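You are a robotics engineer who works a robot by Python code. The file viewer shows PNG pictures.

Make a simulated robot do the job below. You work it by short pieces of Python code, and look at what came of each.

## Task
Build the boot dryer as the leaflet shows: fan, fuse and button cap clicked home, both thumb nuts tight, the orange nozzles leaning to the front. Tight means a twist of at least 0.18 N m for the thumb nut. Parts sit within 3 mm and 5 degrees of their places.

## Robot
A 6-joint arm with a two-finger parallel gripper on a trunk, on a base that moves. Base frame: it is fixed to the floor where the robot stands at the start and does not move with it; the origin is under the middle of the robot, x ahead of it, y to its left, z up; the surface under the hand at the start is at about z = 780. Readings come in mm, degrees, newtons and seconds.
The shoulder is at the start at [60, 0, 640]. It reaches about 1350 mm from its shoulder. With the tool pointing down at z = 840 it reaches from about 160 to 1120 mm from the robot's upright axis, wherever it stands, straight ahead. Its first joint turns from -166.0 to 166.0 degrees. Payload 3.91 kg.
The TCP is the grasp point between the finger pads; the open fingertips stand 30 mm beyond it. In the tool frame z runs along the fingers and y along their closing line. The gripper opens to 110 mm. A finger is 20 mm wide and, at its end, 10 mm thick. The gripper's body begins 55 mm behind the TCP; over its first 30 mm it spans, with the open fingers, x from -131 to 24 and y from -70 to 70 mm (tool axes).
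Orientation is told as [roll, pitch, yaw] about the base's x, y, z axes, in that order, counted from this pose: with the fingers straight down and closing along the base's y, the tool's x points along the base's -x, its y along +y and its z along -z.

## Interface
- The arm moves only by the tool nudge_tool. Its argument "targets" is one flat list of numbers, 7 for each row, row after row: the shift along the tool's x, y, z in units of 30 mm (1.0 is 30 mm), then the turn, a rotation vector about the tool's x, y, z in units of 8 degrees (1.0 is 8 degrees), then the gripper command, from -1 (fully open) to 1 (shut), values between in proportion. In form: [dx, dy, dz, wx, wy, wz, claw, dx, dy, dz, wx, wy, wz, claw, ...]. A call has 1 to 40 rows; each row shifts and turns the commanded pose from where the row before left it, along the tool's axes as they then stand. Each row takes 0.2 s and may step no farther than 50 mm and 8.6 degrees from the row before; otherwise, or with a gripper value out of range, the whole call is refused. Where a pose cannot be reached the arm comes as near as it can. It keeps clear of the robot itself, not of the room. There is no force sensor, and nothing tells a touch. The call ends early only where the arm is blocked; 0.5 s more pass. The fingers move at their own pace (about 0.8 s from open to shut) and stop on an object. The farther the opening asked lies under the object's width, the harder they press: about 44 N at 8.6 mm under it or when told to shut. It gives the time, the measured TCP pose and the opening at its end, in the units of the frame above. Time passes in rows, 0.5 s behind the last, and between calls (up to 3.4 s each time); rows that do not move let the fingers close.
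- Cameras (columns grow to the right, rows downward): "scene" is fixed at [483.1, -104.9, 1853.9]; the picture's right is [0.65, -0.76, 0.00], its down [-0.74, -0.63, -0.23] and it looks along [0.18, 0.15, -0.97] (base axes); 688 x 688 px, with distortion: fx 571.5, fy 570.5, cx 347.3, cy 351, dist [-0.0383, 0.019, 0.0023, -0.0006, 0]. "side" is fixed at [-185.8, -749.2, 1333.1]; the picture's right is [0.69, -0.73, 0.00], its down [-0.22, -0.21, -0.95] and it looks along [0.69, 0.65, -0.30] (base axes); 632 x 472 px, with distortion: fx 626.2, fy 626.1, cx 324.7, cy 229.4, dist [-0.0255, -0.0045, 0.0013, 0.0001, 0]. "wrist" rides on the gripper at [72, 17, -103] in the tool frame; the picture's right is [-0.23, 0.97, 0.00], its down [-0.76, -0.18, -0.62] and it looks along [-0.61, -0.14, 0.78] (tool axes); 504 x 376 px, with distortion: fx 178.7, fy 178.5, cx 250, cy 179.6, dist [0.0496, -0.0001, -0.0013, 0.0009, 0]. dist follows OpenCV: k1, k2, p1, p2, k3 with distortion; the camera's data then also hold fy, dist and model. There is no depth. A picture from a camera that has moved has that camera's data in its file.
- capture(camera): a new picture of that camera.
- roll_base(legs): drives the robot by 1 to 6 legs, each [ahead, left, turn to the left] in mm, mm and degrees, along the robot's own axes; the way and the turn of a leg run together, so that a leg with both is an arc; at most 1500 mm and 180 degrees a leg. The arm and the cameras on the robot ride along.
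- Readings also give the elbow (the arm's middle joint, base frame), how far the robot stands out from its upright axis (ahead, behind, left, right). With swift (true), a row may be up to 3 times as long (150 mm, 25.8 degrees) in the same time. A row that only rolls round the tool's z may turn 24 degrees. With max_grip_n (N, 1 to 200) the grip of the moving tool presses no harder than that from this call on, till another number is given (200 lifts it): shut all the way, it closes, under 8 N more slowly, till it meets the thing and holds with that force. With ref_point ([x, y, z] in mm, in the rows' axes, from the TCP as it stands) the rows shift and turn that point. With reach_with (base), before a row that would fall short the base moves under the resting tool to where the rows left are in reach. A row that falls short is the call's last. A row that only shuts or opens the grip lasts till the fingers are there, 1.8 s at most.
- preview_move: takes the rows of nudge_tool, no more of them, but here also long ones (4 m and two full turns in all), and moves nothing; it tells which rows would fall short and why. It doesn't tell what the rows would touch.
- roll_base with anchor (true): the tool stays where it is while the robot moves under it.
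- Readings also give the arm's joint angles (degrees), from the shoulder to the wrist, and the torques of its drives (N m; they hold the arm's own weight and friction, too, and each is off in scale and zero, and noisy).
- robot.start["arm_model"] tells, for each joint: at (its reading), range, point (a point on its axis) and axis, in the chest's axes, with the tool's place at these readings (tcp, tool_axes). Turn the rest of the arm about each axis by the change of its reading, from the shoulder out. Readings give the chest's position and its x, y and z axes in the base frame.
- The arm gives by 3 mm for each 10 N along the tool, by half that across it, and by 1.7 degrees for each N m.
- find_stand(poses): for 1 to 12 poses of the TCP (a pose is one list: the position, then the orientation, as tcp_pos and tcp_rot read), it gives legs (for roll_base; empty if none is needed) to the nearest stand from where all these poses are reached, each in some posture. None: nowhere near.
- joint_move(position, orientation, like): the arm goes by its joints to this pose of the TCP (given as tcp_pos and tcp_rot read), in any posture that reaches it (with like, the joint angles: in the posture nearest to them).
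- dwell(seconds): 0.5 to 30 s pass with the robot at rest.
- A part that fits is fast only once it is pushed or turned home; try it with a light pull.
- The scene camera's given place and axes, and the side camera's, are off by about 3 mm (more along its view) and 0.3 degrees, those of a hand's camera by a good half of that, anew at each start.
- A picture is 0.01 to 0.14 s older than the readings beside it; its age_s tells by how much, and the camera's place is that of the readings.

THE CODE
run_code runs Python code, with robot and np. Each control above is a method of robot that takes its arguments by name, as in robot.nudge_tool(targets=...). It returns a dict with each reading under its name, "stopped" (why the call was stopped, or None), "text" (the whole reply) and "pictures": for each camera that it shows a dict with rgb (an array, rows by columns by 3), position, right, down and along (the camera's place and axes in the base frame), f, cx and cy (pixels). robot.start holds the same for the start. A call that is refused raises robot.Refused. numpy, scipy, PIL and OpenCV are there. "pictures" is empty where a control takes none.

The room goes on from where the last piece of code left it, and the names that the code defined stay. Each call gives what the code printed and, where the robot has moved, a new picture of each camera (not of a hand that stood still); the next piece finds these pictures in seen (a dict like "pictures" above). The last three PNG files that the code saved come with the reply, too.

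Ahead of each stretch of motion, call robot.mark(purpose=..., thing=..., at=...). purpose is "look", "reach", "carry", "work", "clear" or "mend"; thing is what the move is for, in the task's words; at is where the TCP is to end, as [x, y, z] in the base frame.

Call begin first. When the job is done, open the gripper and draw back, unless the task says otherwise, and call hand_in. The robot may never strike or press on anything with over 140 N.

Request:
begin()

```text
The code runs in /workdir/runs/start0.
time_s: 0.0
tcp_pos: [617.9, 81.6, 1140.9]
tcp_rot: [0.1, 0.0, -0.1]
width: 110.2
joint angles: [-8.4, -2.3, 0.0, 85.1, 0.0, 97.1, 8.4]
joint torques: [2.39, -26.83, -0.22, -15.32, 0.13, -0.26, 0.14]
elbow: [82.1, 2.4, 1234.0]
robot x, y, heading: [-0.3, -2.6, -0.1]
stands out: [751.0, 305.0, 305.0, 305.0]
chest position: [60.7, 0.0, 639.5]
chest axes: [[1.0, 0.0, -0.0028], [0.0, 1.0, -0.0003], [0.0028, 0.0003, 1.0]]
at 0 s; pictures: scene, wrist, side
```

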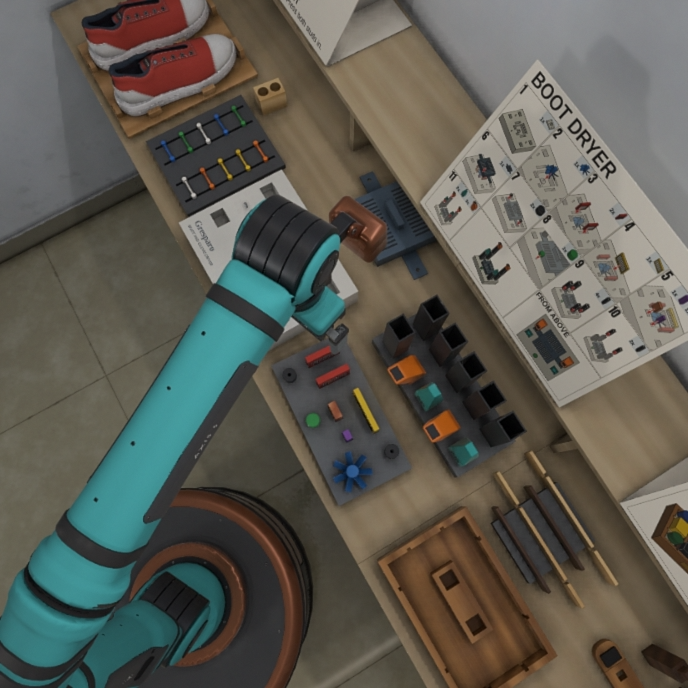

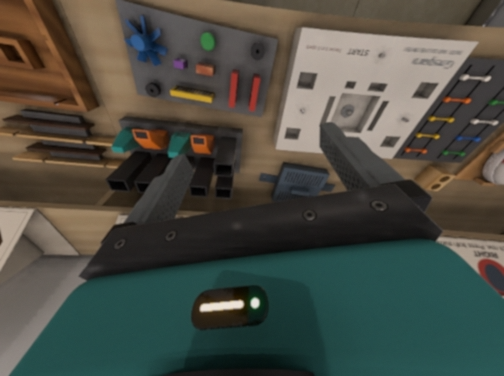

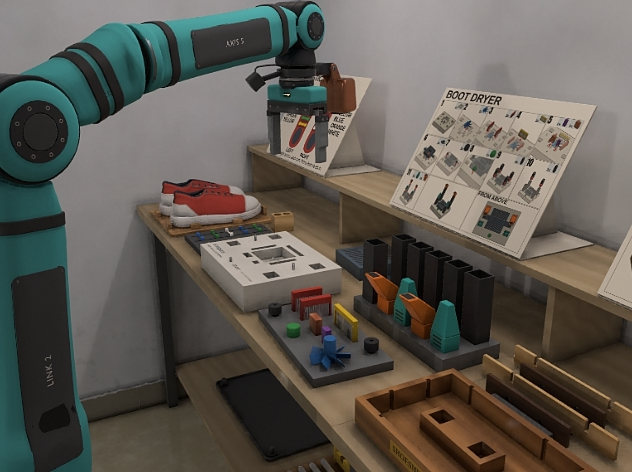

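```python
import cv2, numpy as np
from PIL import Image
print(robot.start.keys())
for k,v in robot.start.items():
    if k not in('pictures','text'): print(k,v)
P=robot.start['pictures']
for k,v in P.items():
    print(k,{a:(b if a!='rgb' else b.shape) for a,b in v.items()})
def crop(im,x0,y0,x1,y1,s,name):
    c=im[y0:y1,x0:x1]
    c=cv2.resize(c,None,fx=s,fy=s,interpolation=cv2.INTER_CUBIC)
    Image.fromarray(c).save(name)
crop(P['scene']['rgb'],410,50,688,420,4,'a.png')
crop(P['side']['rgb'],380,80,610,265,5,'b.png')
crop(P['scene']['rgb'],260,280,540,520,4,'c.png')
```

```text
dict_keys(['stopped', 'text', 'time_s', 'tcp_pos', 'tcp_rot', 'width', 'joint angles', 'joint torques', 'elbow', 'robot x, y, heading', 'stands out', 'chest position', 'chest axes', 'pictures', 'arm_model'])
stopped None
time_s 0.0
tcp_pos [617.9, 81.6, 1140.9]
tcp_rot [0.1, 0.0, -0.1]
width 110.2
joint angles [-8.4, -2.3, 0.0, 85.1, 0.0, 97.1, 8.4]
joint torques [2.39, -26.83, -0.22, -15.32, 0.13, -0.26, 0.14]
elbow [82.1, 2.4, 1234.0]
robot x, y, heading [-0.3, -2.6, -0.1]
stands out [751.0, 305.0, 305.0, 305.0]
chest position [60.7, 0.0, 639.5]
chest axes [[1.0, 0.0, -0.0028], [0.0, 1.0, -0.0003], [0.0028, 0.0003, 1.0]]
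arm_model {'at': [-8.42, -2.29, 0.0, 85.05, -0.03, 97.12, 8.41], 'range': [[-164.0, 164.0], [-84.0, 118.0], [0.0, 0.0], [2.0, 147.0], [-164.0, 164.0], [-115.0, 115.0], [-172.0, 172.0]], 'point': [[-1.4, -0.1, -149.3], [-1.8, -0.2, 0.7], [-9.3, -1.3, 178.4], [18.8, 3.0, 594.9], [184.7, 27.5, 663.3], [549.8, 81.6, 711.2], [550.1, 81.6, 641.2]], 'axis': [[0.0028, 0.0003, -1.0], [-0.1464, 0.9892, -0.0001], [0.0, 0.0, 0.0], [-0.1464, 0.9892, -0.0001], [0.981, 0.1452, 0.1287], [-0.1463, 0.9892, -0.0006], [0.0048, 0.0001, -1.0]], 'slides': [False, False, False, False, False, False, False], 'tcp': [550.7, 81.6, 506.2], 'tool_axes': [[-1.0, -0.0001, -0.0048], [-0.0001, 1.0, 0.0001], [0.0048, 0.0001, -1.0]]}
scene {'position': array([ 483.1, -104.9, 1853.9]), 'right': array([ 0.6488, -0.761 ,  0.    ]), 'down': array([-0.7398, -0.6307, -0.2342]), 'along': array([ 0.1782,  0.152 , -0.9722]), 'f': 571.5, 'cx': 347.3, 'cy': 351.0, 'fy': 570.5, 'dist': array([-0.0383,  0.019 ,  0.0023, -0.0006,  0.    ]), 'model': 'radial', 'age_s': 0.087, 'rgb': (688, 688, 3)}
wrist {'position': array([ 543.6,  100.6, 1246.3]), 'right': array([ 0.2261,  0.9741, -0.0019]), 'down': array([ 0.7622, -0.1758,  0.623 ]), 'along': array([ 0.6065, -0.1423, -0.7823]), 'f': 178.7, 'cx': 250.0, 'cy': 179.6, 'fy': 178.5, 'dist': array([ 0.0496, -0.0001, -0.0013,  0.0009,  0.    ]), 'model': 'radial', 'age_s': 0.106, 'rgb': (376, 504, 3)}
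side {'position': array([-185.8, -749.2, 1333.1]), 'right': array([ 0.6868, -0.7268,  0.    ]), 'down': array([-0.2208, -0.2087, -0.9527]), 'along': array([ 0.6924,  0.6544, -0.3038]), 'f': 626.2, 'cx': 324.7, 'cy': 229.4, 'fy': 626.1, 'dist': array([-0.0255, -0.0045,  0.0013,  0.0001,  0.    ]), 'model': 'radial', 'age_s': 0.106, 'rgb': (472, 632, 3)}
at 0 s; pictures: a.png, b.png, c.png
```

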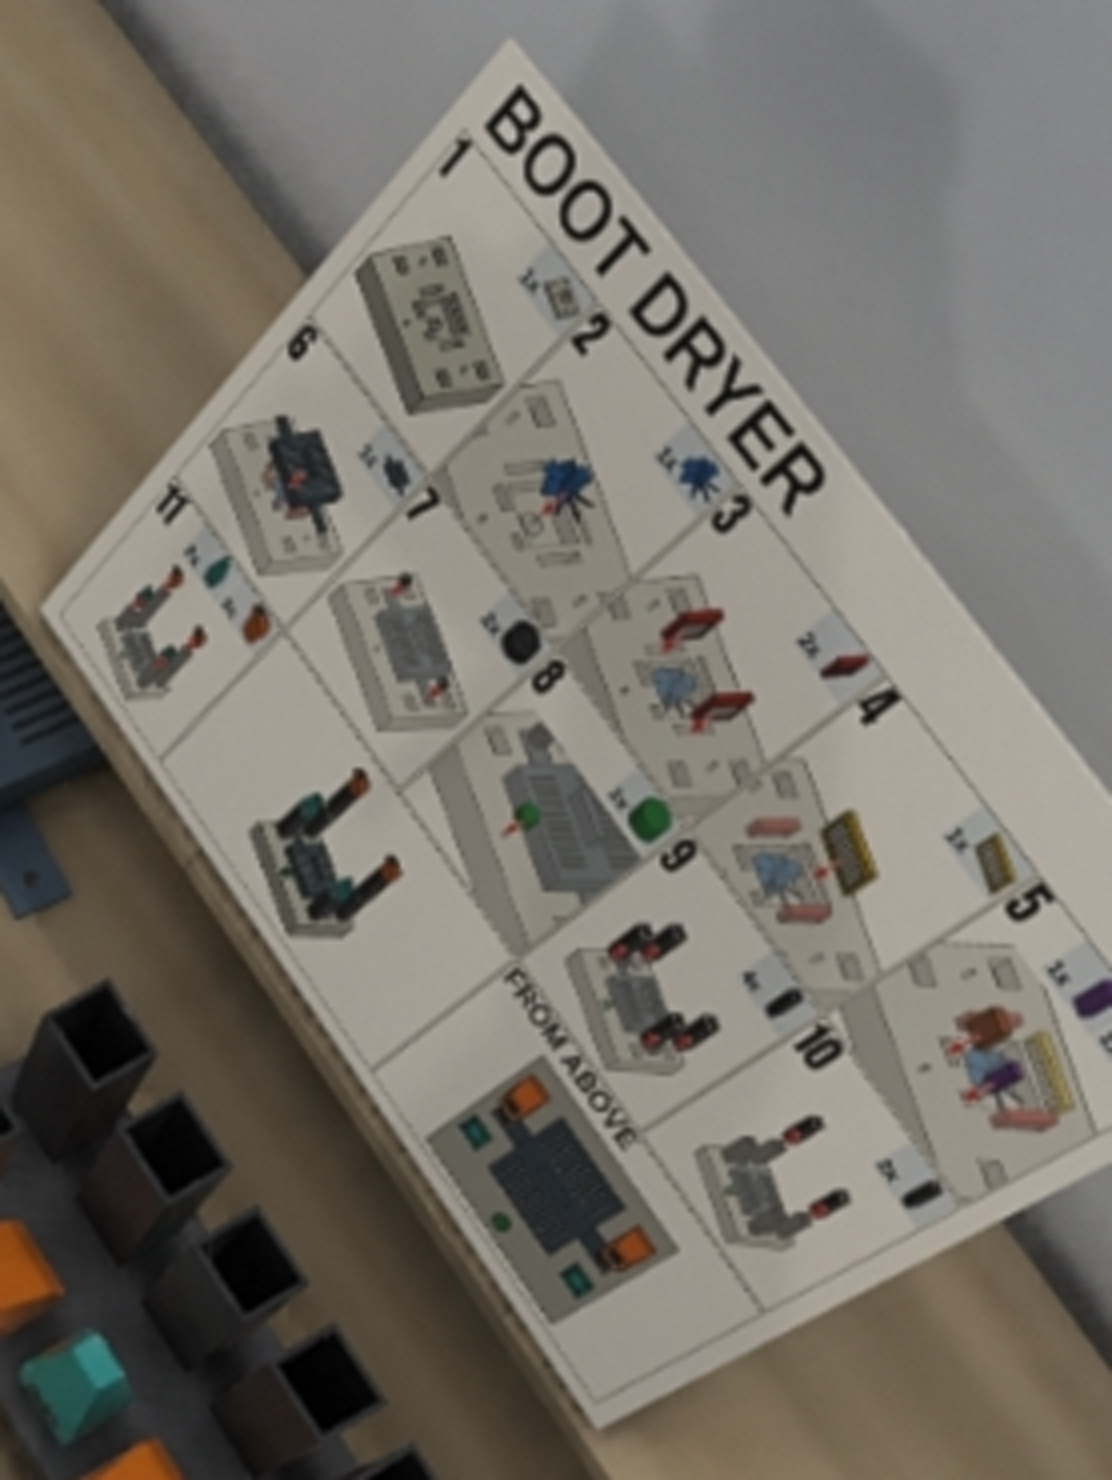

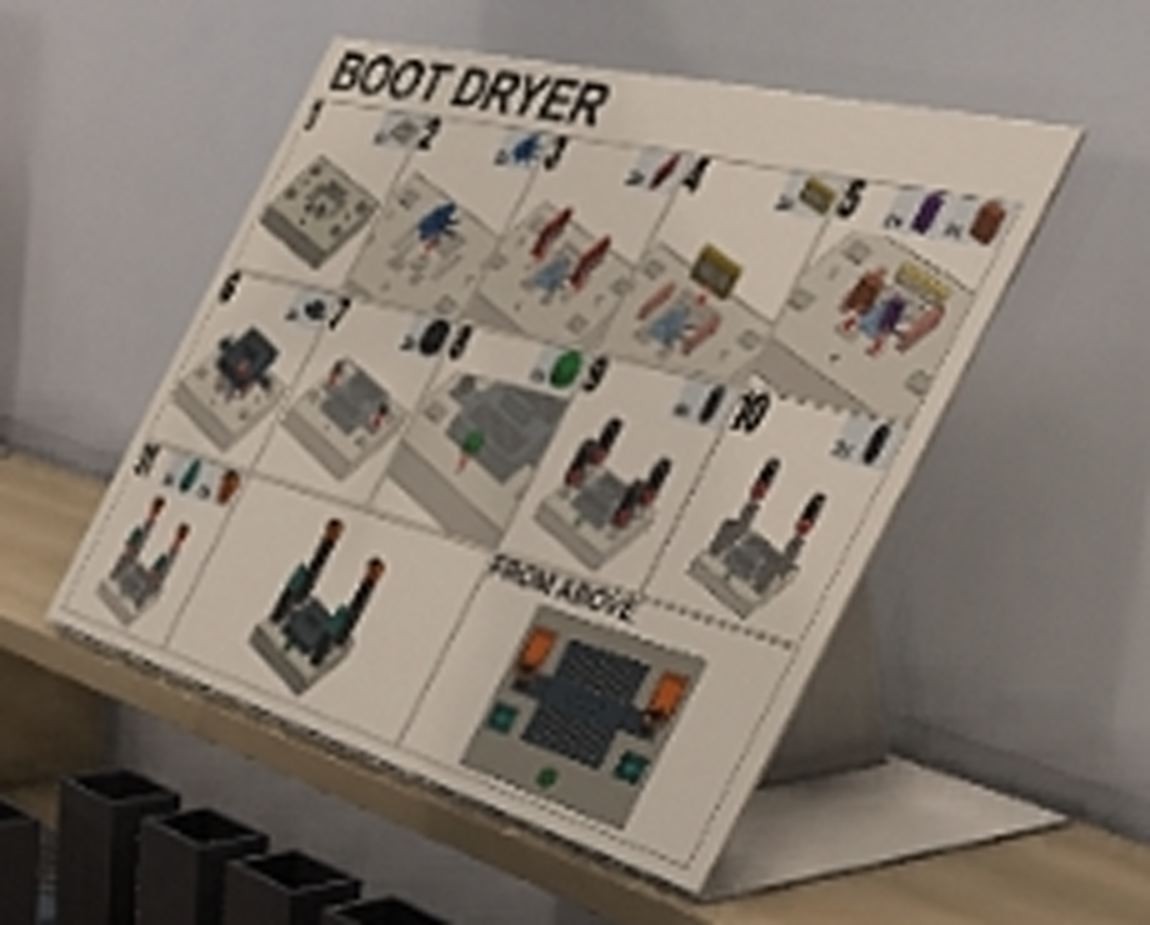

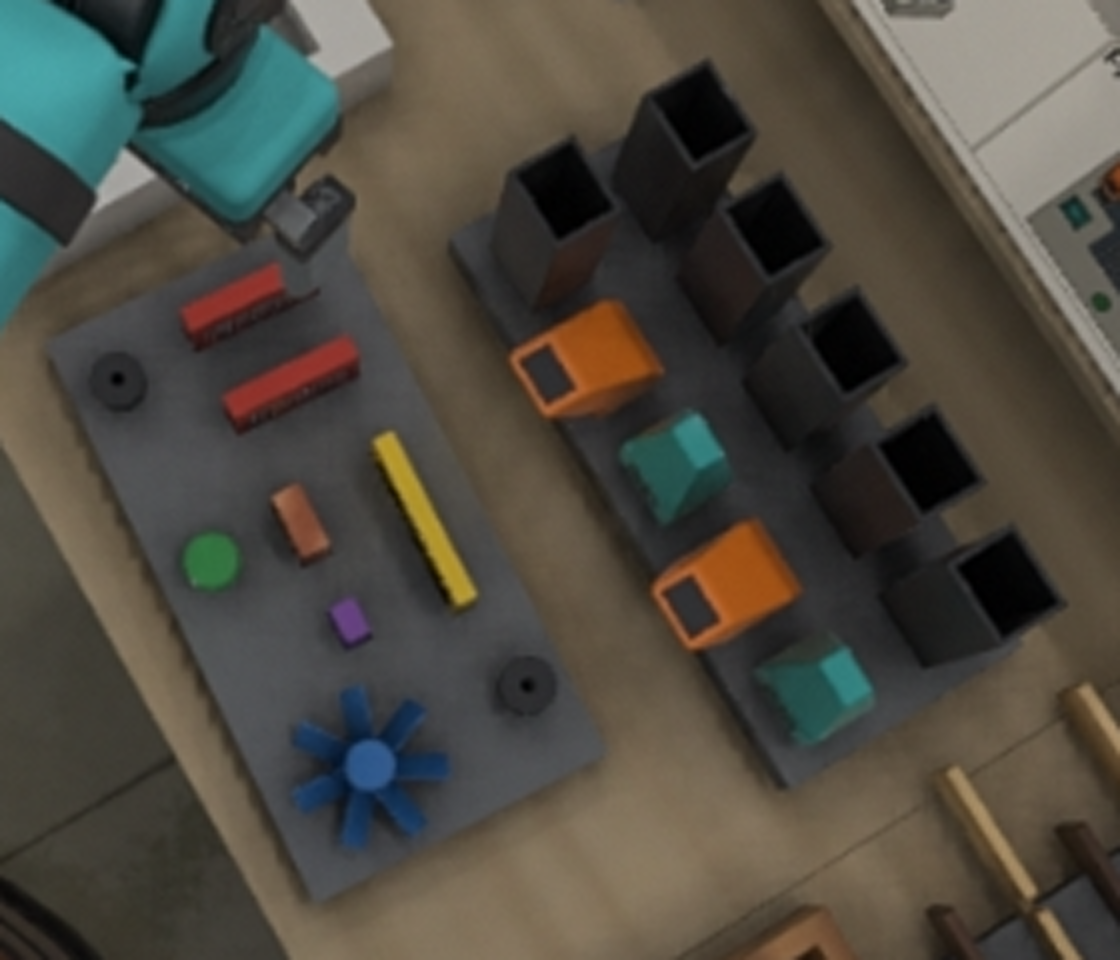

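```python
from scipy.spatial.transform import Rotation as Rot
def camR(c): return np.array([c['right'],c['down'],c['along']],float)
def Kd(c): return np.array([[c['f'],0,c['cx']],[0,c['fy'],c['cy']],[0,0,1.]]),np.array(c['dist'],float)
def proj(c,X):
    X=np.atleast_2d(np.array(X,float)); K,d=Kd(c)
    Y=(X-c['position'])@camR(c).T
    x=Y[:,0]/Y[:,2]; y=Y[:,1]/Y[:,2]; r2=x*x+y*y
    k=1+d[0]*r2+d[1]*r2*r2+d[4]*r2**3
    xd=x*k+2*d[2]*x*y+d[3]*(r2+2*x*x); yd=y*k+d[2]*(r2+2*y*y)+2*d[3]*x*y
    return np.c_[K[0,0]*xd+K[0,2],K[1,1]*yd+K[1,2]]
def ray(c,uv):
    uv=np.atleast_2d(np.array(uv,float)); K,d=Kd(c)
    n=cv2.undistortPointsIter(uv.reshape(-1,1,2),K,d,None,None,(3,50,1e-9)).reshape(-1,2)
    r=np.c_[n,np.ones(len(n))]@camR(c)
    return r/np.linalg.norm(r,axis=1)[:,None]
def onz(c,uv,z):
    r=ray(c,uv); t=(z-c['position'][2])/r[:,2]
    return c['position']+r*t[:,None]
def tri(*obs):
    A=np.zeros((3,3));b=np.zeros(3);rs=[]
    for c,uv in obs:
        r=ray(c,uv)[0];M=np.eye(3)-np.outer(r,r);A+=M;b+=M@c['position'];rs.append((M,c['position']))
    X=np.linalg.solve(A,b)
    return X.round(1),[round(float(np.linalg.norm(M@(X-p))),1) for M,p in rs]
def grab(cam,n=6):
    ims=[]
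    for i in range(n):
        c=robot.capture(camera=cam)['pictures'][cam]; ims.append(c['rgb'].astype(np.float32))
    c=dict(c); c['rgb']=np.clip(np.mean(ims,0)+.5,0,255).astype(np.uint8); c['f32']=np.mean(ims,0)
    return c
def rect(c,O,U,V,w,h,s,interp=cv2.INTER_CUBIC):
    u,v=np.meshgrid(np.arange(int(w*s))/s,np.arange(int(h*s))/s)
    X=np.array(O,float)+u[...,None]*np.array(U,float)+v[...,None]*np.array(V,float)
    p=proj(c,X.reshape(-1,3)).reshape(*u.shape,2).astype(np.float32)
    return cv2.remap(c['rgb'],p[...,0],p[...,1],interp)
def save(im,n): Image.fromarray(im).save(n)
S0=grab('scene',8); D0=grab('side',8); W0=grab('wrist',8)
print(robot.capture(camera='scene')['time_s'] if 'time_s' in robot.capture(camera='scene') else '')
# leaflet corners
TL=tri((S0,(410+511/4,50+38/4)),(D0,(380+333/5,80+37/5)))
BL=tri((S0,(410+42/4,50+606/4)),(D0,(380+47/5,80+618/5)))
BR=tri((S0,(410+600/4,50+1428/4)),(D0,(380+703/5,80+892/5)))
print(TL,BL,BR)
TL,BL,BR=TL[0],BL[0],BR[0]
U=(BR-BL);w=np.linalg.norm(U);U/=w;V=BL-TL;h=np.linalg.norm(V);V/=h
print(w,h,U,V)
save(rect(S0,TL,U,V,w,h,4,cv2.INTER_LANCZOS4),'a.png');save(rect(D0,TL,U,V,w,h,4,cv2.INTER_LANCZOS4),'b.png')
crop(W0['rgb'],90,0,504,220,4,'c.png')
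```

```text
(array([1080.3,   62.3, 1206.6]), [2.5, 2.5]) (array([940.6, 112.1, 946.3]), [3.3, 3.3]) (array([ 802.7, -285.9,  947.8]), [4.1, 4.1])
421.21569296501764 299.58674870561276 [-0.32738571 -0.94488407  0.00356112] [-0.46630901  0.16622898 -0.86886353]
at 0 s; pictures: a.png, b.png, c.png
```

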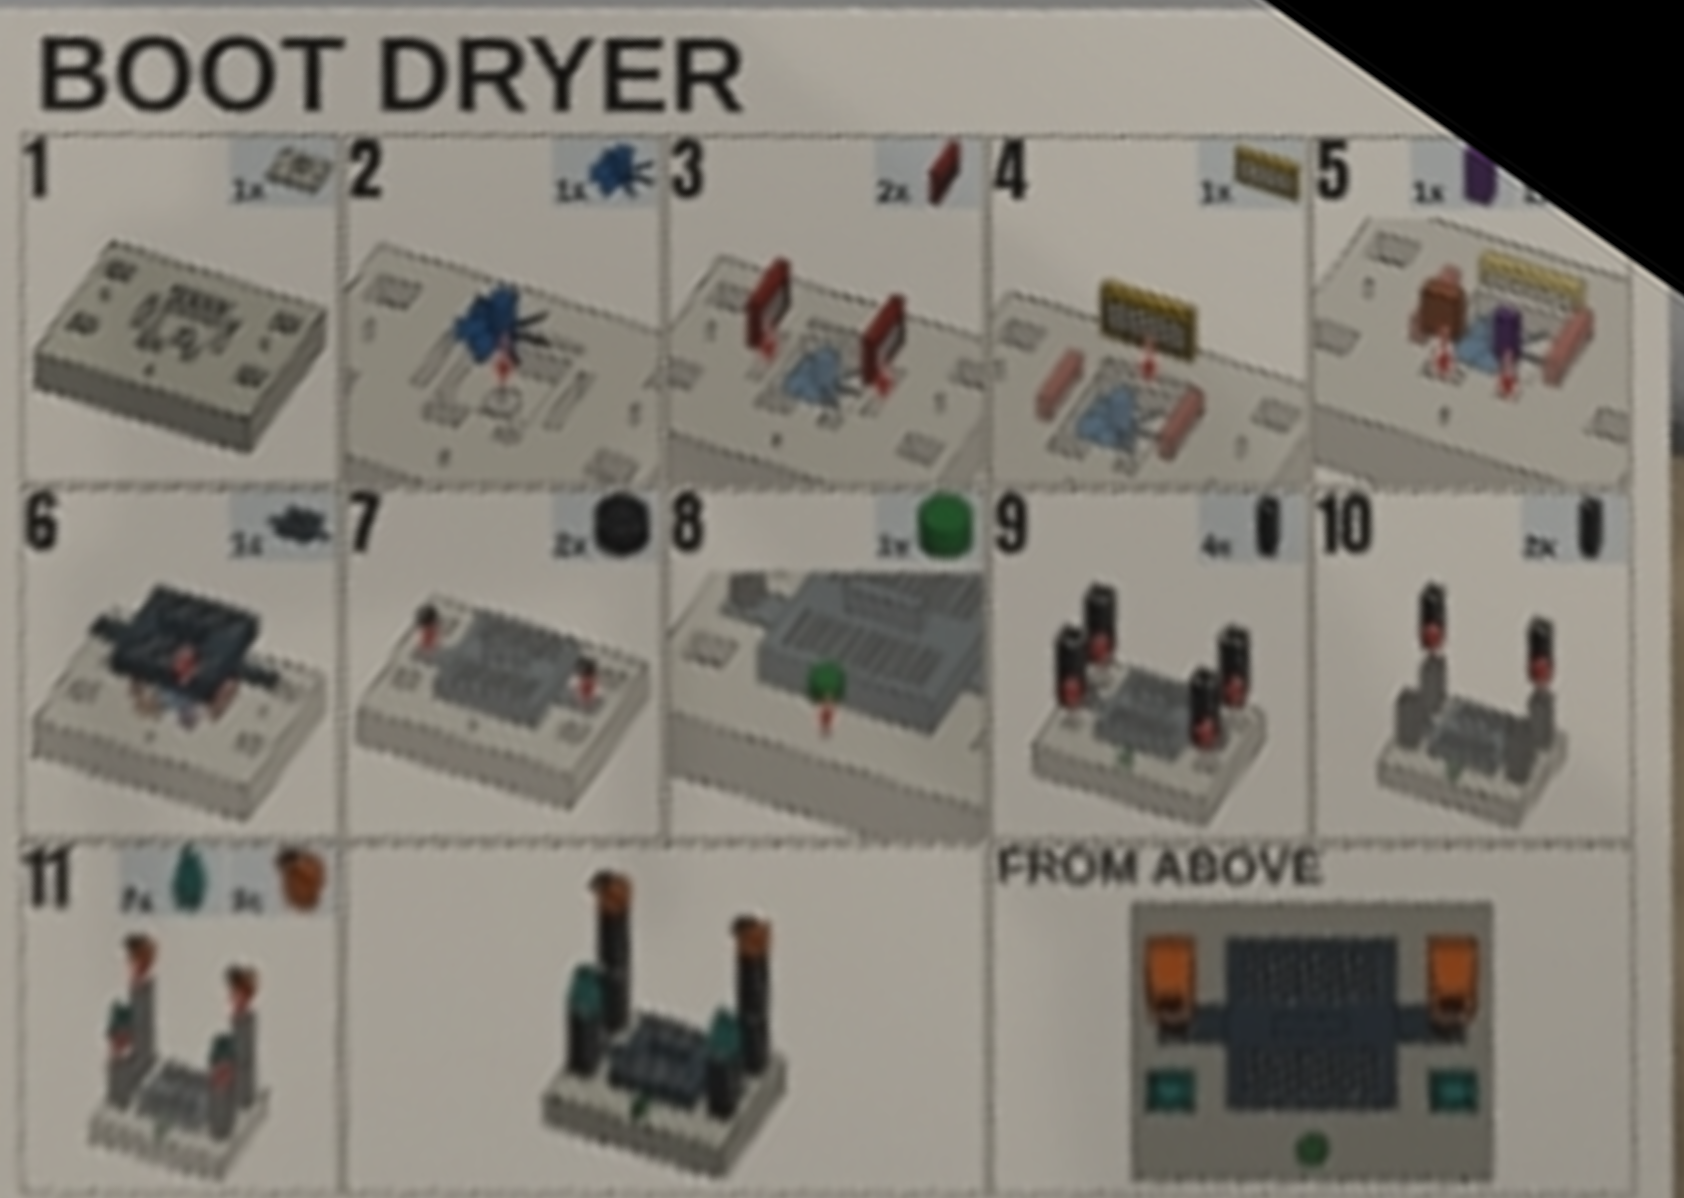

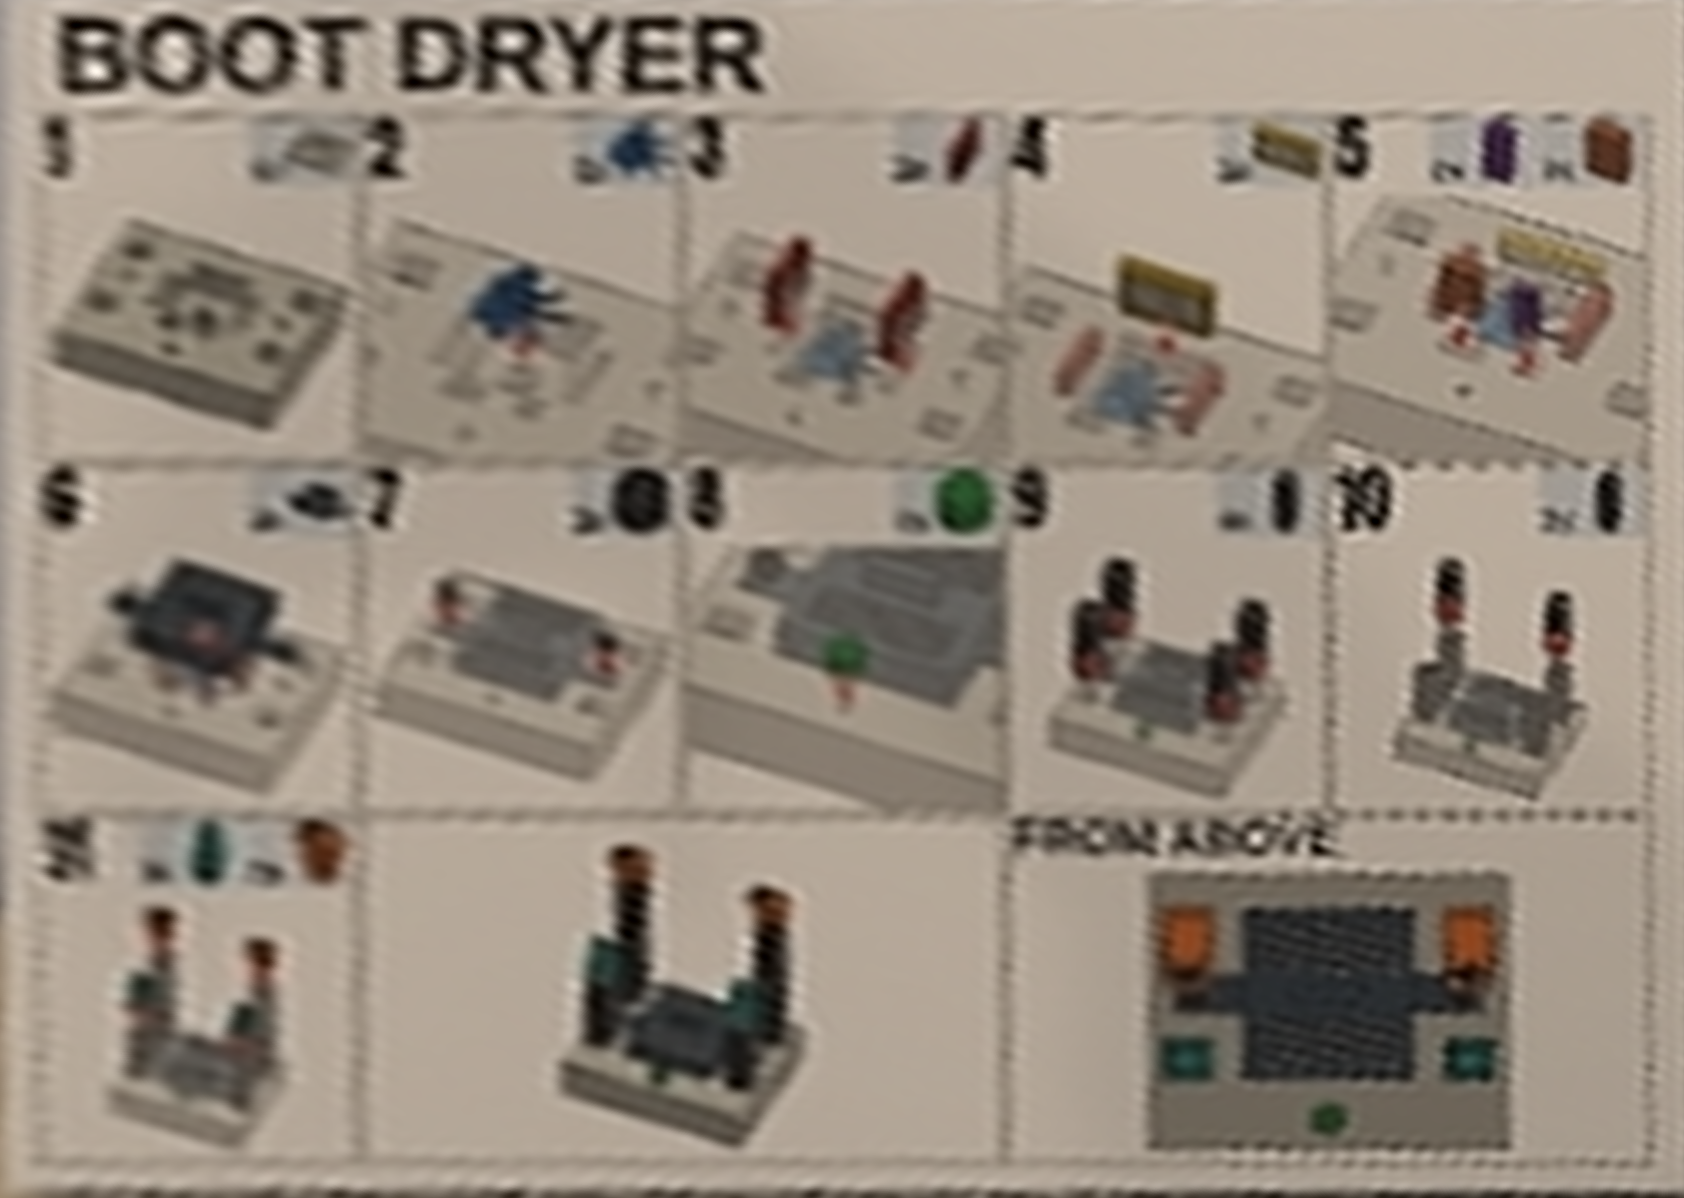

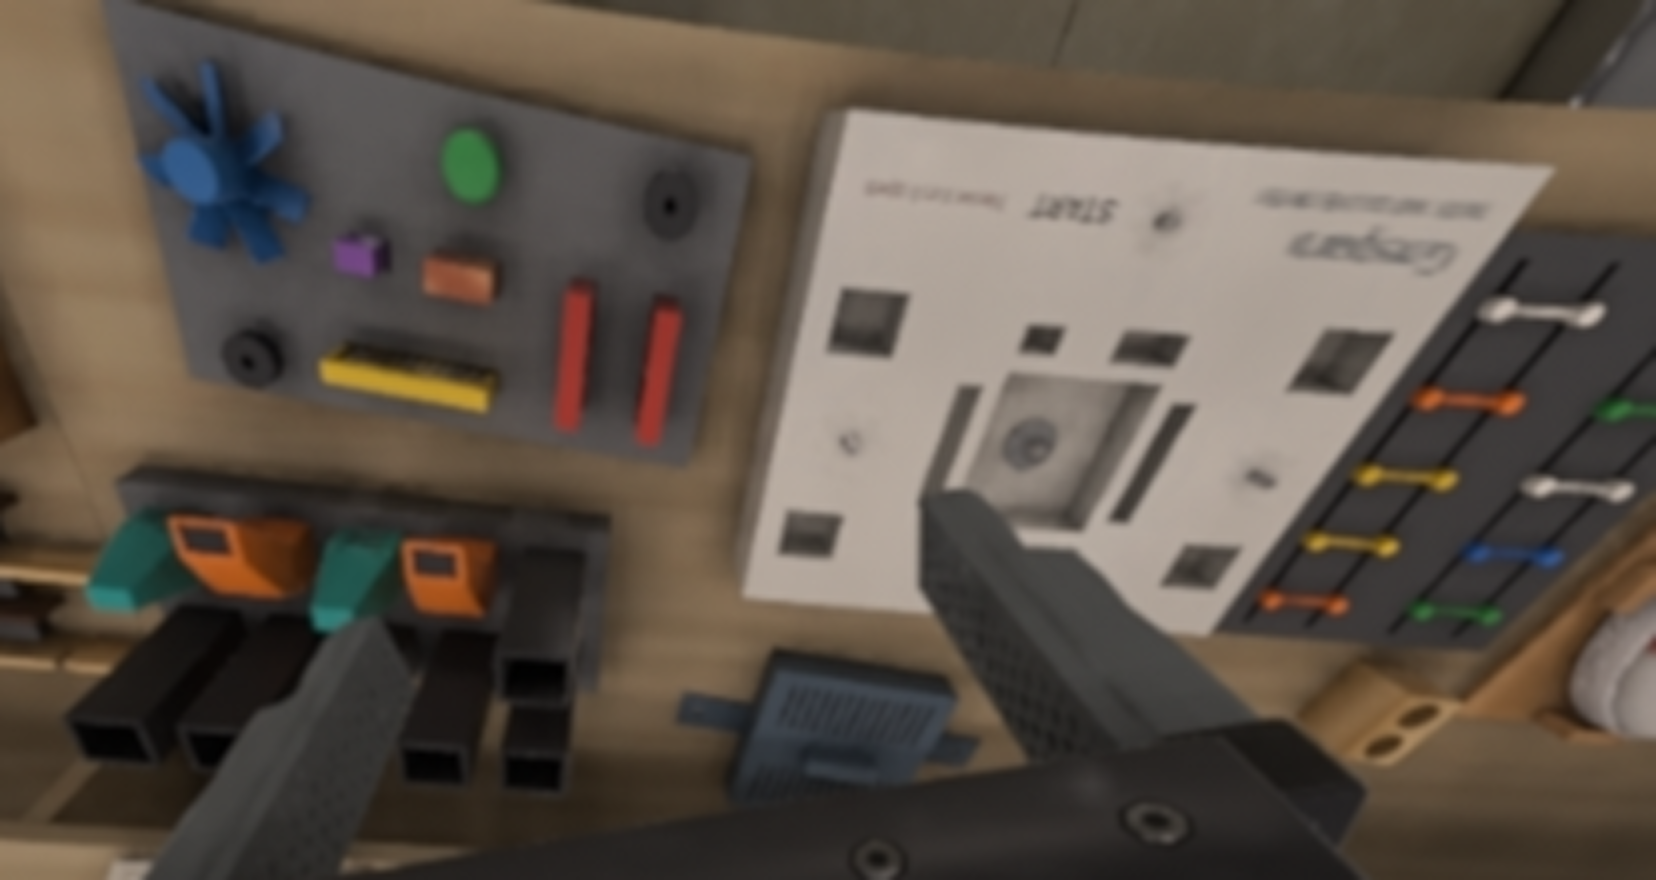

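```python
crop(D0['rgb'],190,215,350,325,9,'a.png')
crop(D0['rgb'],250,275,400,395,9,'b.png')
crop(D0['rgb'],330,220,510,380,8,'c.png')
```

```text
at 0 s; pictures: a.png, b.png, c.png
```

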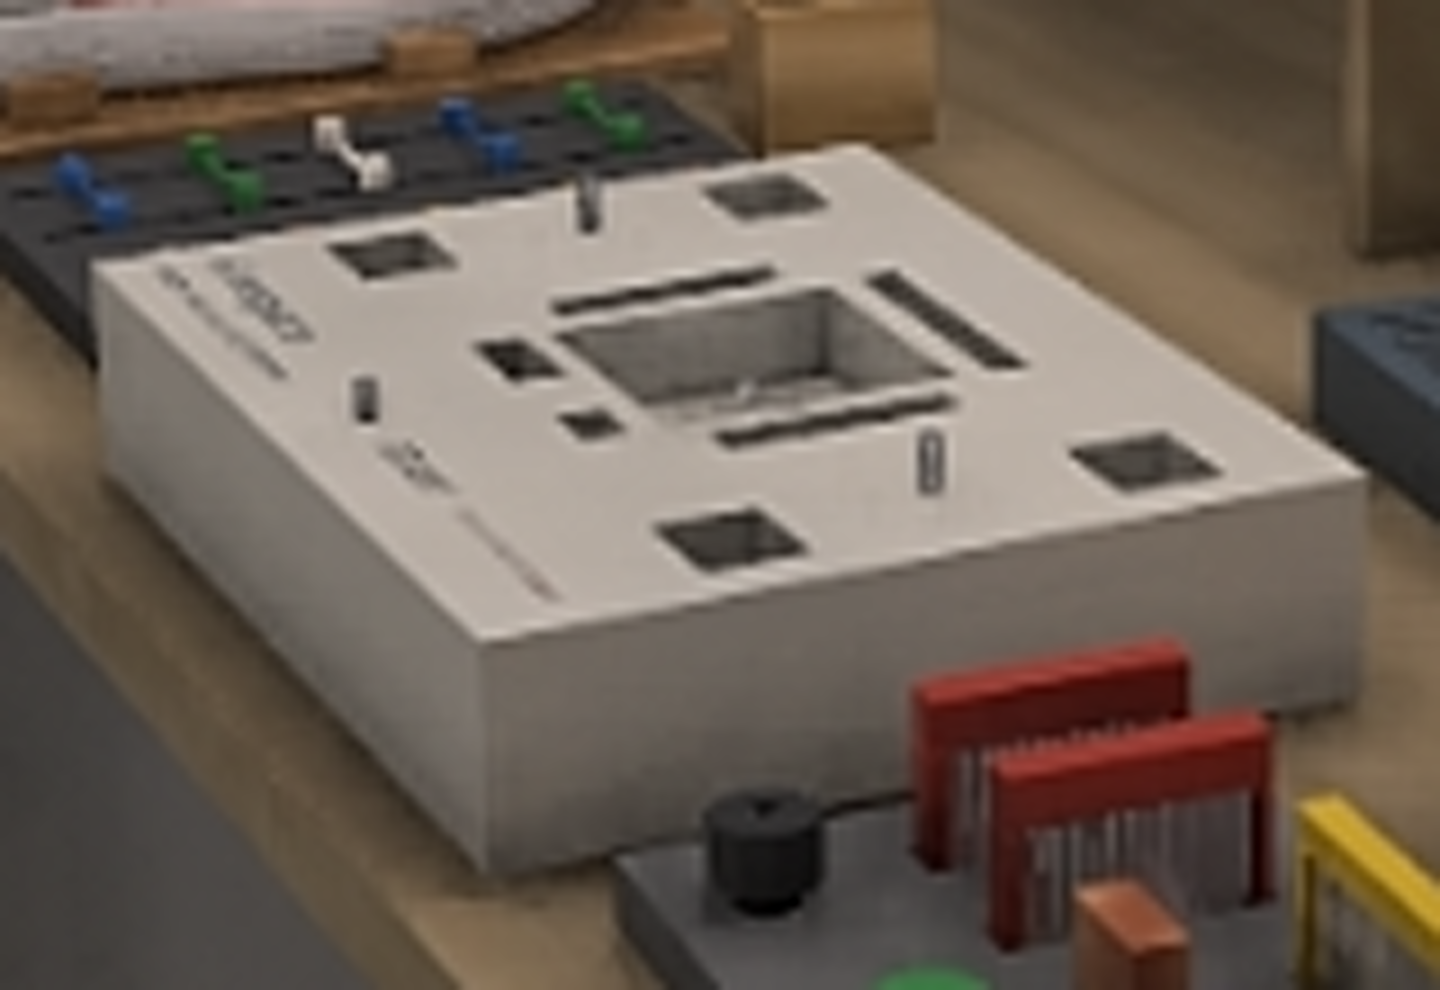

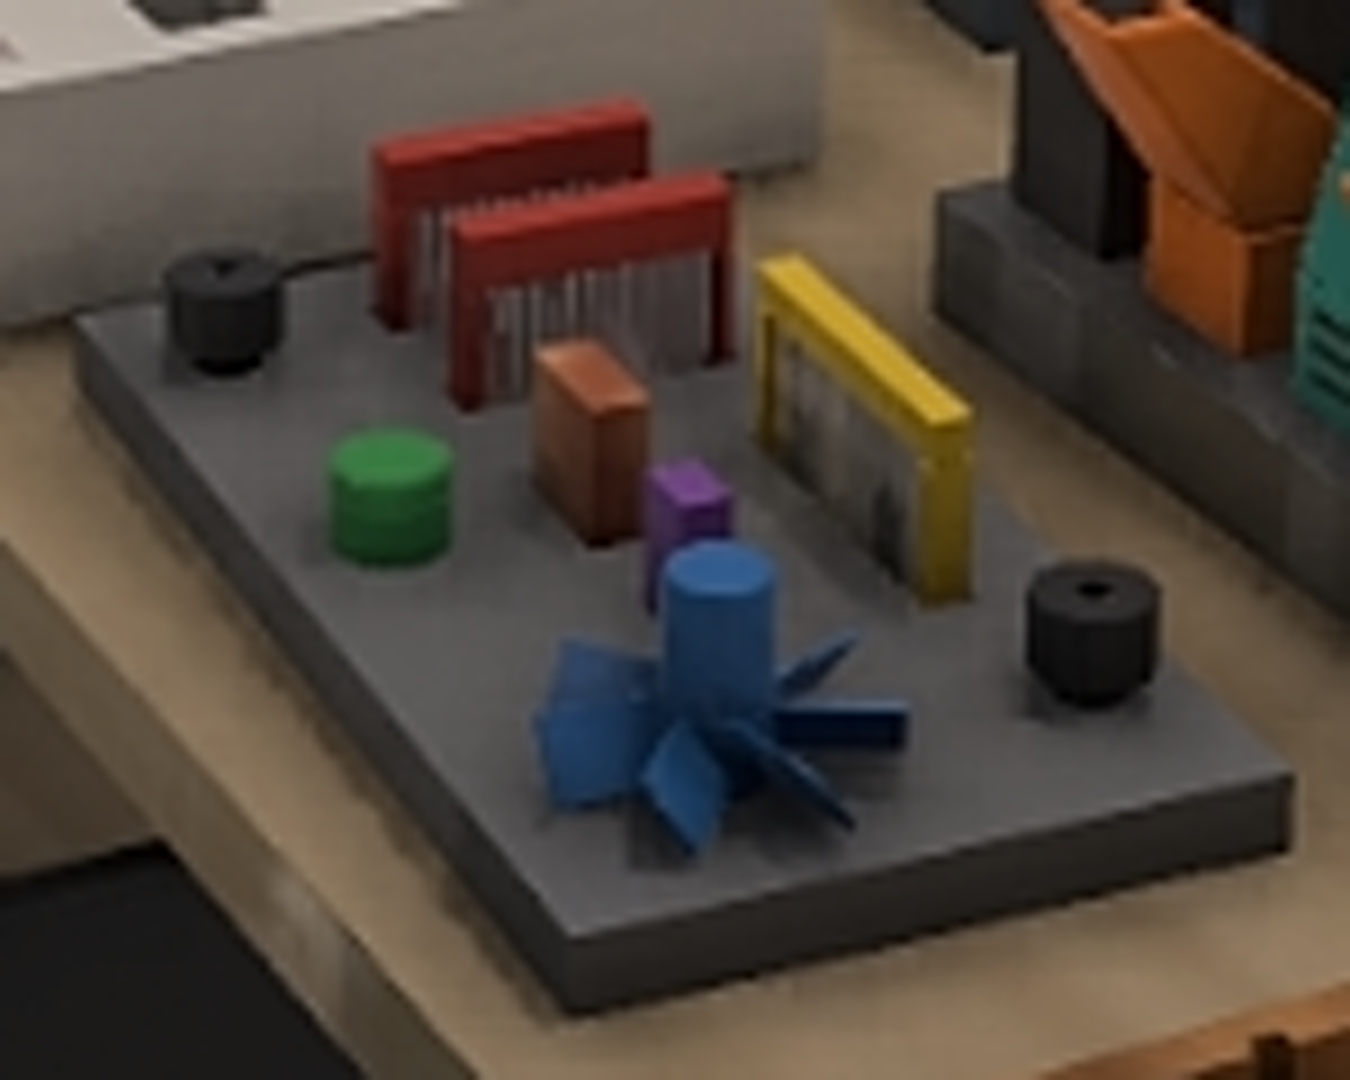

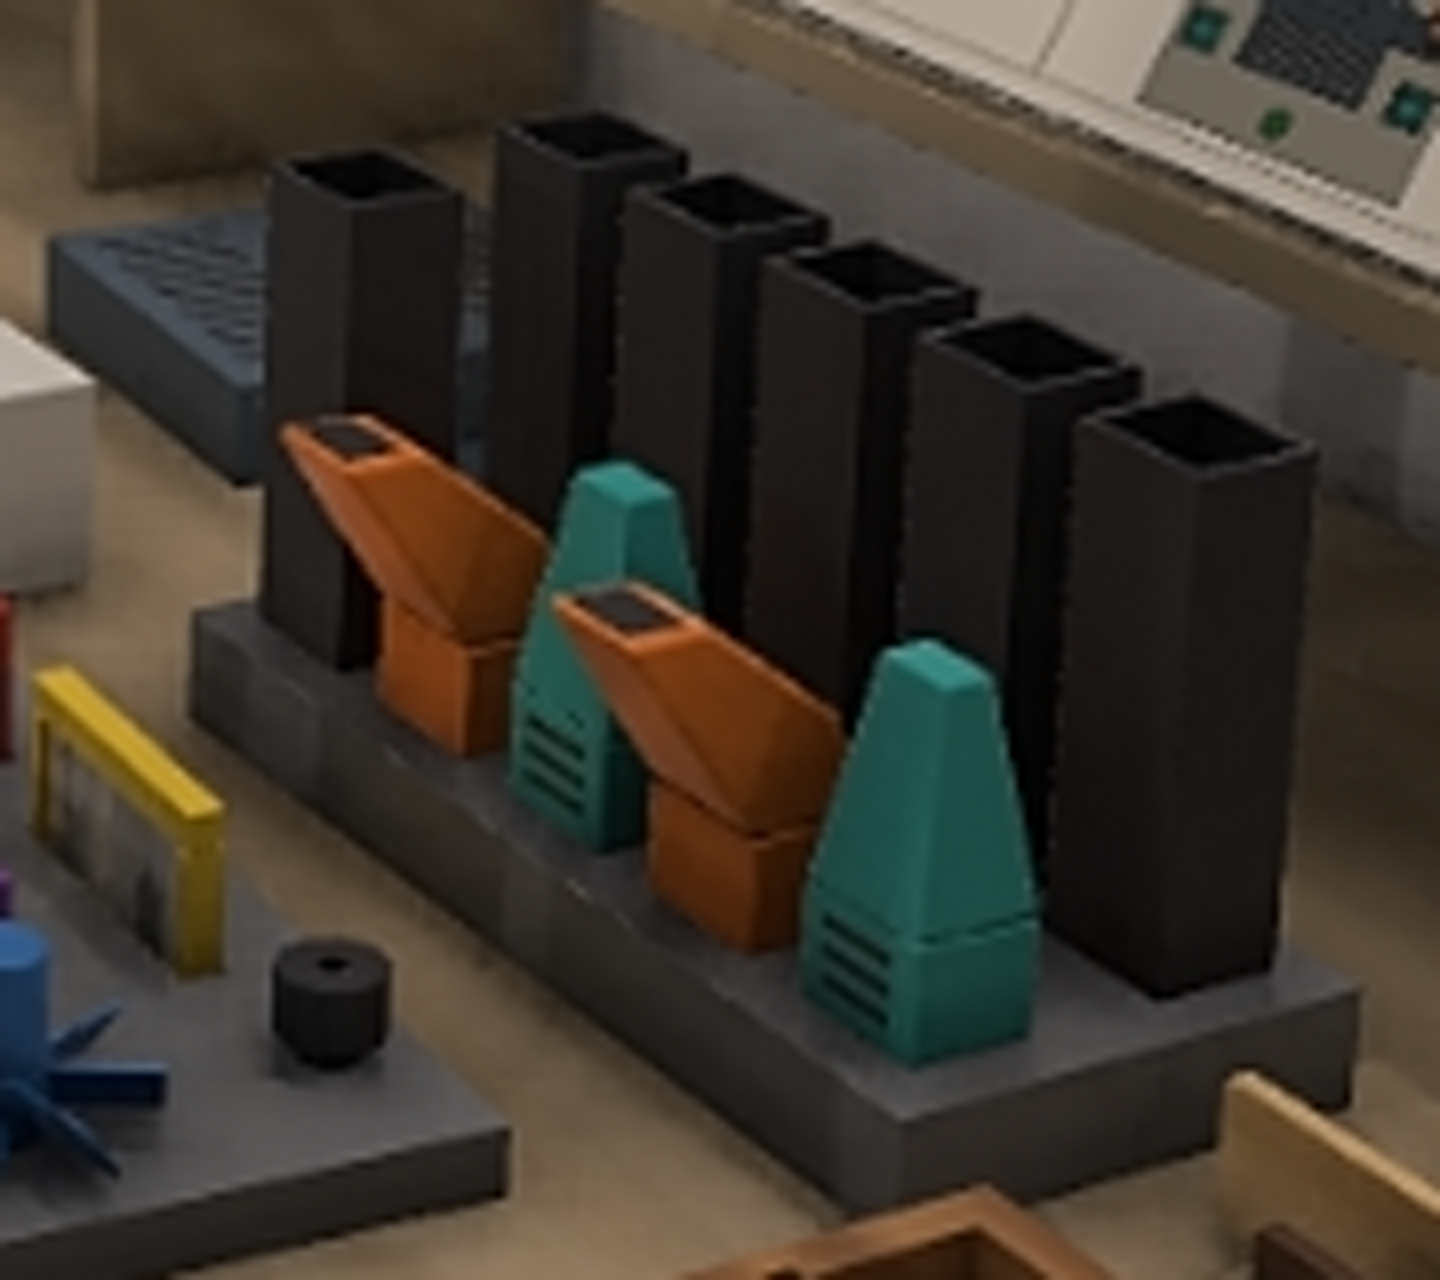

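```python
def cp(x0,y0,s): return lambda X,Y:(x0+(X+.5)/s-.5,y0+(Y+.5)/s-.5)
sc=cp(260,280,4); sa=cp(190,215,9); sb=cp(250,275,9); sd=cp(330,220,8); wc=cp(90,0,4)
L={
'fan top':[(S0,sc(370,765)),(D0,sb(720,565)),(W0,wc(188,172))],
'green top':[(S0,sc(211,561)),(D0,sb(391,455)),(W0,wc(468,165))],
'nutA top':[(S0,sc(117,379)),(D0,sb(226,268)),(W0,wc(671,205))],
'nutB top':[(S0,sc(527,685)),(D0,sb(1094,588)),(W0,wc(247,362))],
'purple':[(S0,sc(350,620)),(D0,sb(690,482)),(W0,wc(355,258))],
'brown':[(S0,sc(301,521)),(D0,sb(592,376)),(W0,wc(457,281))],
'yellow':[(S0,sc(426,518)),(D0,sb(865,340)),(W0,wc(405,388))],
'red1':[(S0,sc(291,376)),(D0,sb(592,203)),(W0,wc(573,360))],
'red2':[(S0,sc(238,297)),(D0,sb(510,127)),(W0,wc(657,375))],
'tray FR':[(S0,sc(318,900)),(D0,sb(572,938))],
'tray BR':[(S0,sc(604,752)),(D0,sb(1294,772)),(W0,wc(190,378))],
'tray FL':[(S0,sc(48,345)),(D0,sb(75,318)),(W0,wc(750,155))],
'teal1':[(S0,sc(848,676)),(D0,sd(935,663)),(W0,wc(117,598))],
'teal2':[(S0,sc(700,440)),(D0,sd(627,481)),(W0,wc(338,615))],
'or1':[(S0,sc(690,607)),(D0,sd(628,608)),(W0,wc(205,538))],
'or2':[(S0,sc(547,373)),(D0,sd(340,435)),(W0,wc(436,562))],
't1':[(S0,sc(1010,582)),(D0,sd(1196,432)),(W0,wc(112,740))],
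't2':[(S0,sc(932,460)),(D0,sd(1027,348))],
't3':[(S0,sc(854,342)),(D0,sd(870,272))],
't4':[(S0,sc(778,226)),(D0,sd(727,203)),(W0,wc(437,765))],
't5':[(S0,sc(702,112)),(D0,sd(592,137)),(W0,wc(534,772))],
't6':[(S0,sc(567,190)),(D0,sd(366,175)),(W0,wc(534,680))],
'base FR':[(D0,sa(484,642)),(W0,wc(848,109))],
'base FL':[(D0,sa(92,263)),(W0,wc(1556,168))],
'base BR':[(D0,sa(1367,474)),(W0,wc(745,596)),(S0,sc(392,45))],
'base BL':[(D0,sa(866,143)),(W0,wc(1210,634))],
'stud R':[(D0,sa(932,490)),(W0,wc(850,441))],
'stud L':[(D0,sa(588,230)),(W0,wc(1250,473))],
'stud B':[(D0,sa(366,417)),(W0,wc(1163,220))],
}
for k,v in L.items(): print(k,tri(*v))
save(rect(S0,(1100,600,830),(0,-1,0),(-1,0,0),1100,800,1.5),'a.png')
crop(S0['rgb'],170,150,450,330,5,'b.png')
```

```text
fan top (array([513.3, -96.5, 837.3]), [5.0, 2.7, 2.8])
green top (array([536.6,  18.8, 811.8]), [4.4, 3.2, 1.4])
nutA top (array([572. , 108.2, 813.8]), [3.8, 3.3, 0.6])
nutB top (array([ 587. , -127.2,  815.3]), [5.4, 3.0, 2.9])
purple (array([557. , -47.2, 821. ]), [4.4, 2.8, 1.7])
brown (array([576.3,  -1.4, 822.6]), [4.3, 2.6, 1.8])
yellow (array([613.4, -44.5, 832.3]), [4.8, 2.5, 2.7])
red1 (array([622.4,  45. , 832.2]), [3.6, 3.6, 0.6])
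red2 (array([637. ,  86.5, 833.7]), [6.0, 4.8, 1.4])
tray FR (array([ 453.9, -114.4,  789.4]), [3.0, 3.0])
tray BR (array([ 589.5, -174.6,  792.8]), [6.7, 3.5, 3.9])
tray FL (array([564. , 149.8, 791. ]), [2.7, 2.5, 0.4])
teal1 (array([ 669.8, -224.2,  889.5]), [4.1, 2.3, 2.4])
teal2 (array([ 707.4, -114.7,  888.7]), [3.6, 3.0, 0.7])
or1 (array([ 649.4, -157.2,  888.8]), [5.1, 3.3, 2.3])
or2 (array([687.7, -46.4, 888.3]), [3.7, 1.9, 2.4])
t1 (array([ 733. , -247. ,  931.3]), [4.1, 2.6, 2.8])
t2 (array([ 753.1, -191.5,  928.6]), [2.8, 2.8])
t3 (array([ 771.7, -136.9,  928.6]), [2.8, 2.8])
t4 (array([792. , -82.2, 929.3]), [4.0, 2.4, 2.8])
t5 (array([810.1, -27.4, 929.8]), [4.1, 2.6, 2.7])
t6 (array([745.7,  -5.6, 930.3]), [4.0, 2.3, 2.7])
base FR (array([558.6, 185.8, 834.8]), [1.9, 1.9])
base FL (array([658.1, 474.8, 833.5]), [3.1, 3.1])
base BR (array([775.8, 113.4, 834.3]), [3.4, 2.3, 4.7])
base BL (array([883.2, 405.6, 829.1]), [2.5, 2.5])
stud R (array([697.5, 182.9, 832.8]), [1.4, 1.4])
stud L (array([770.1, 396.8, 832.6]), [1.9, 1.9])
stud B (array([633.2, 323. , 833.9]), [2.3, 2.3])
at 0 s; pictures: a.png, b.png
```

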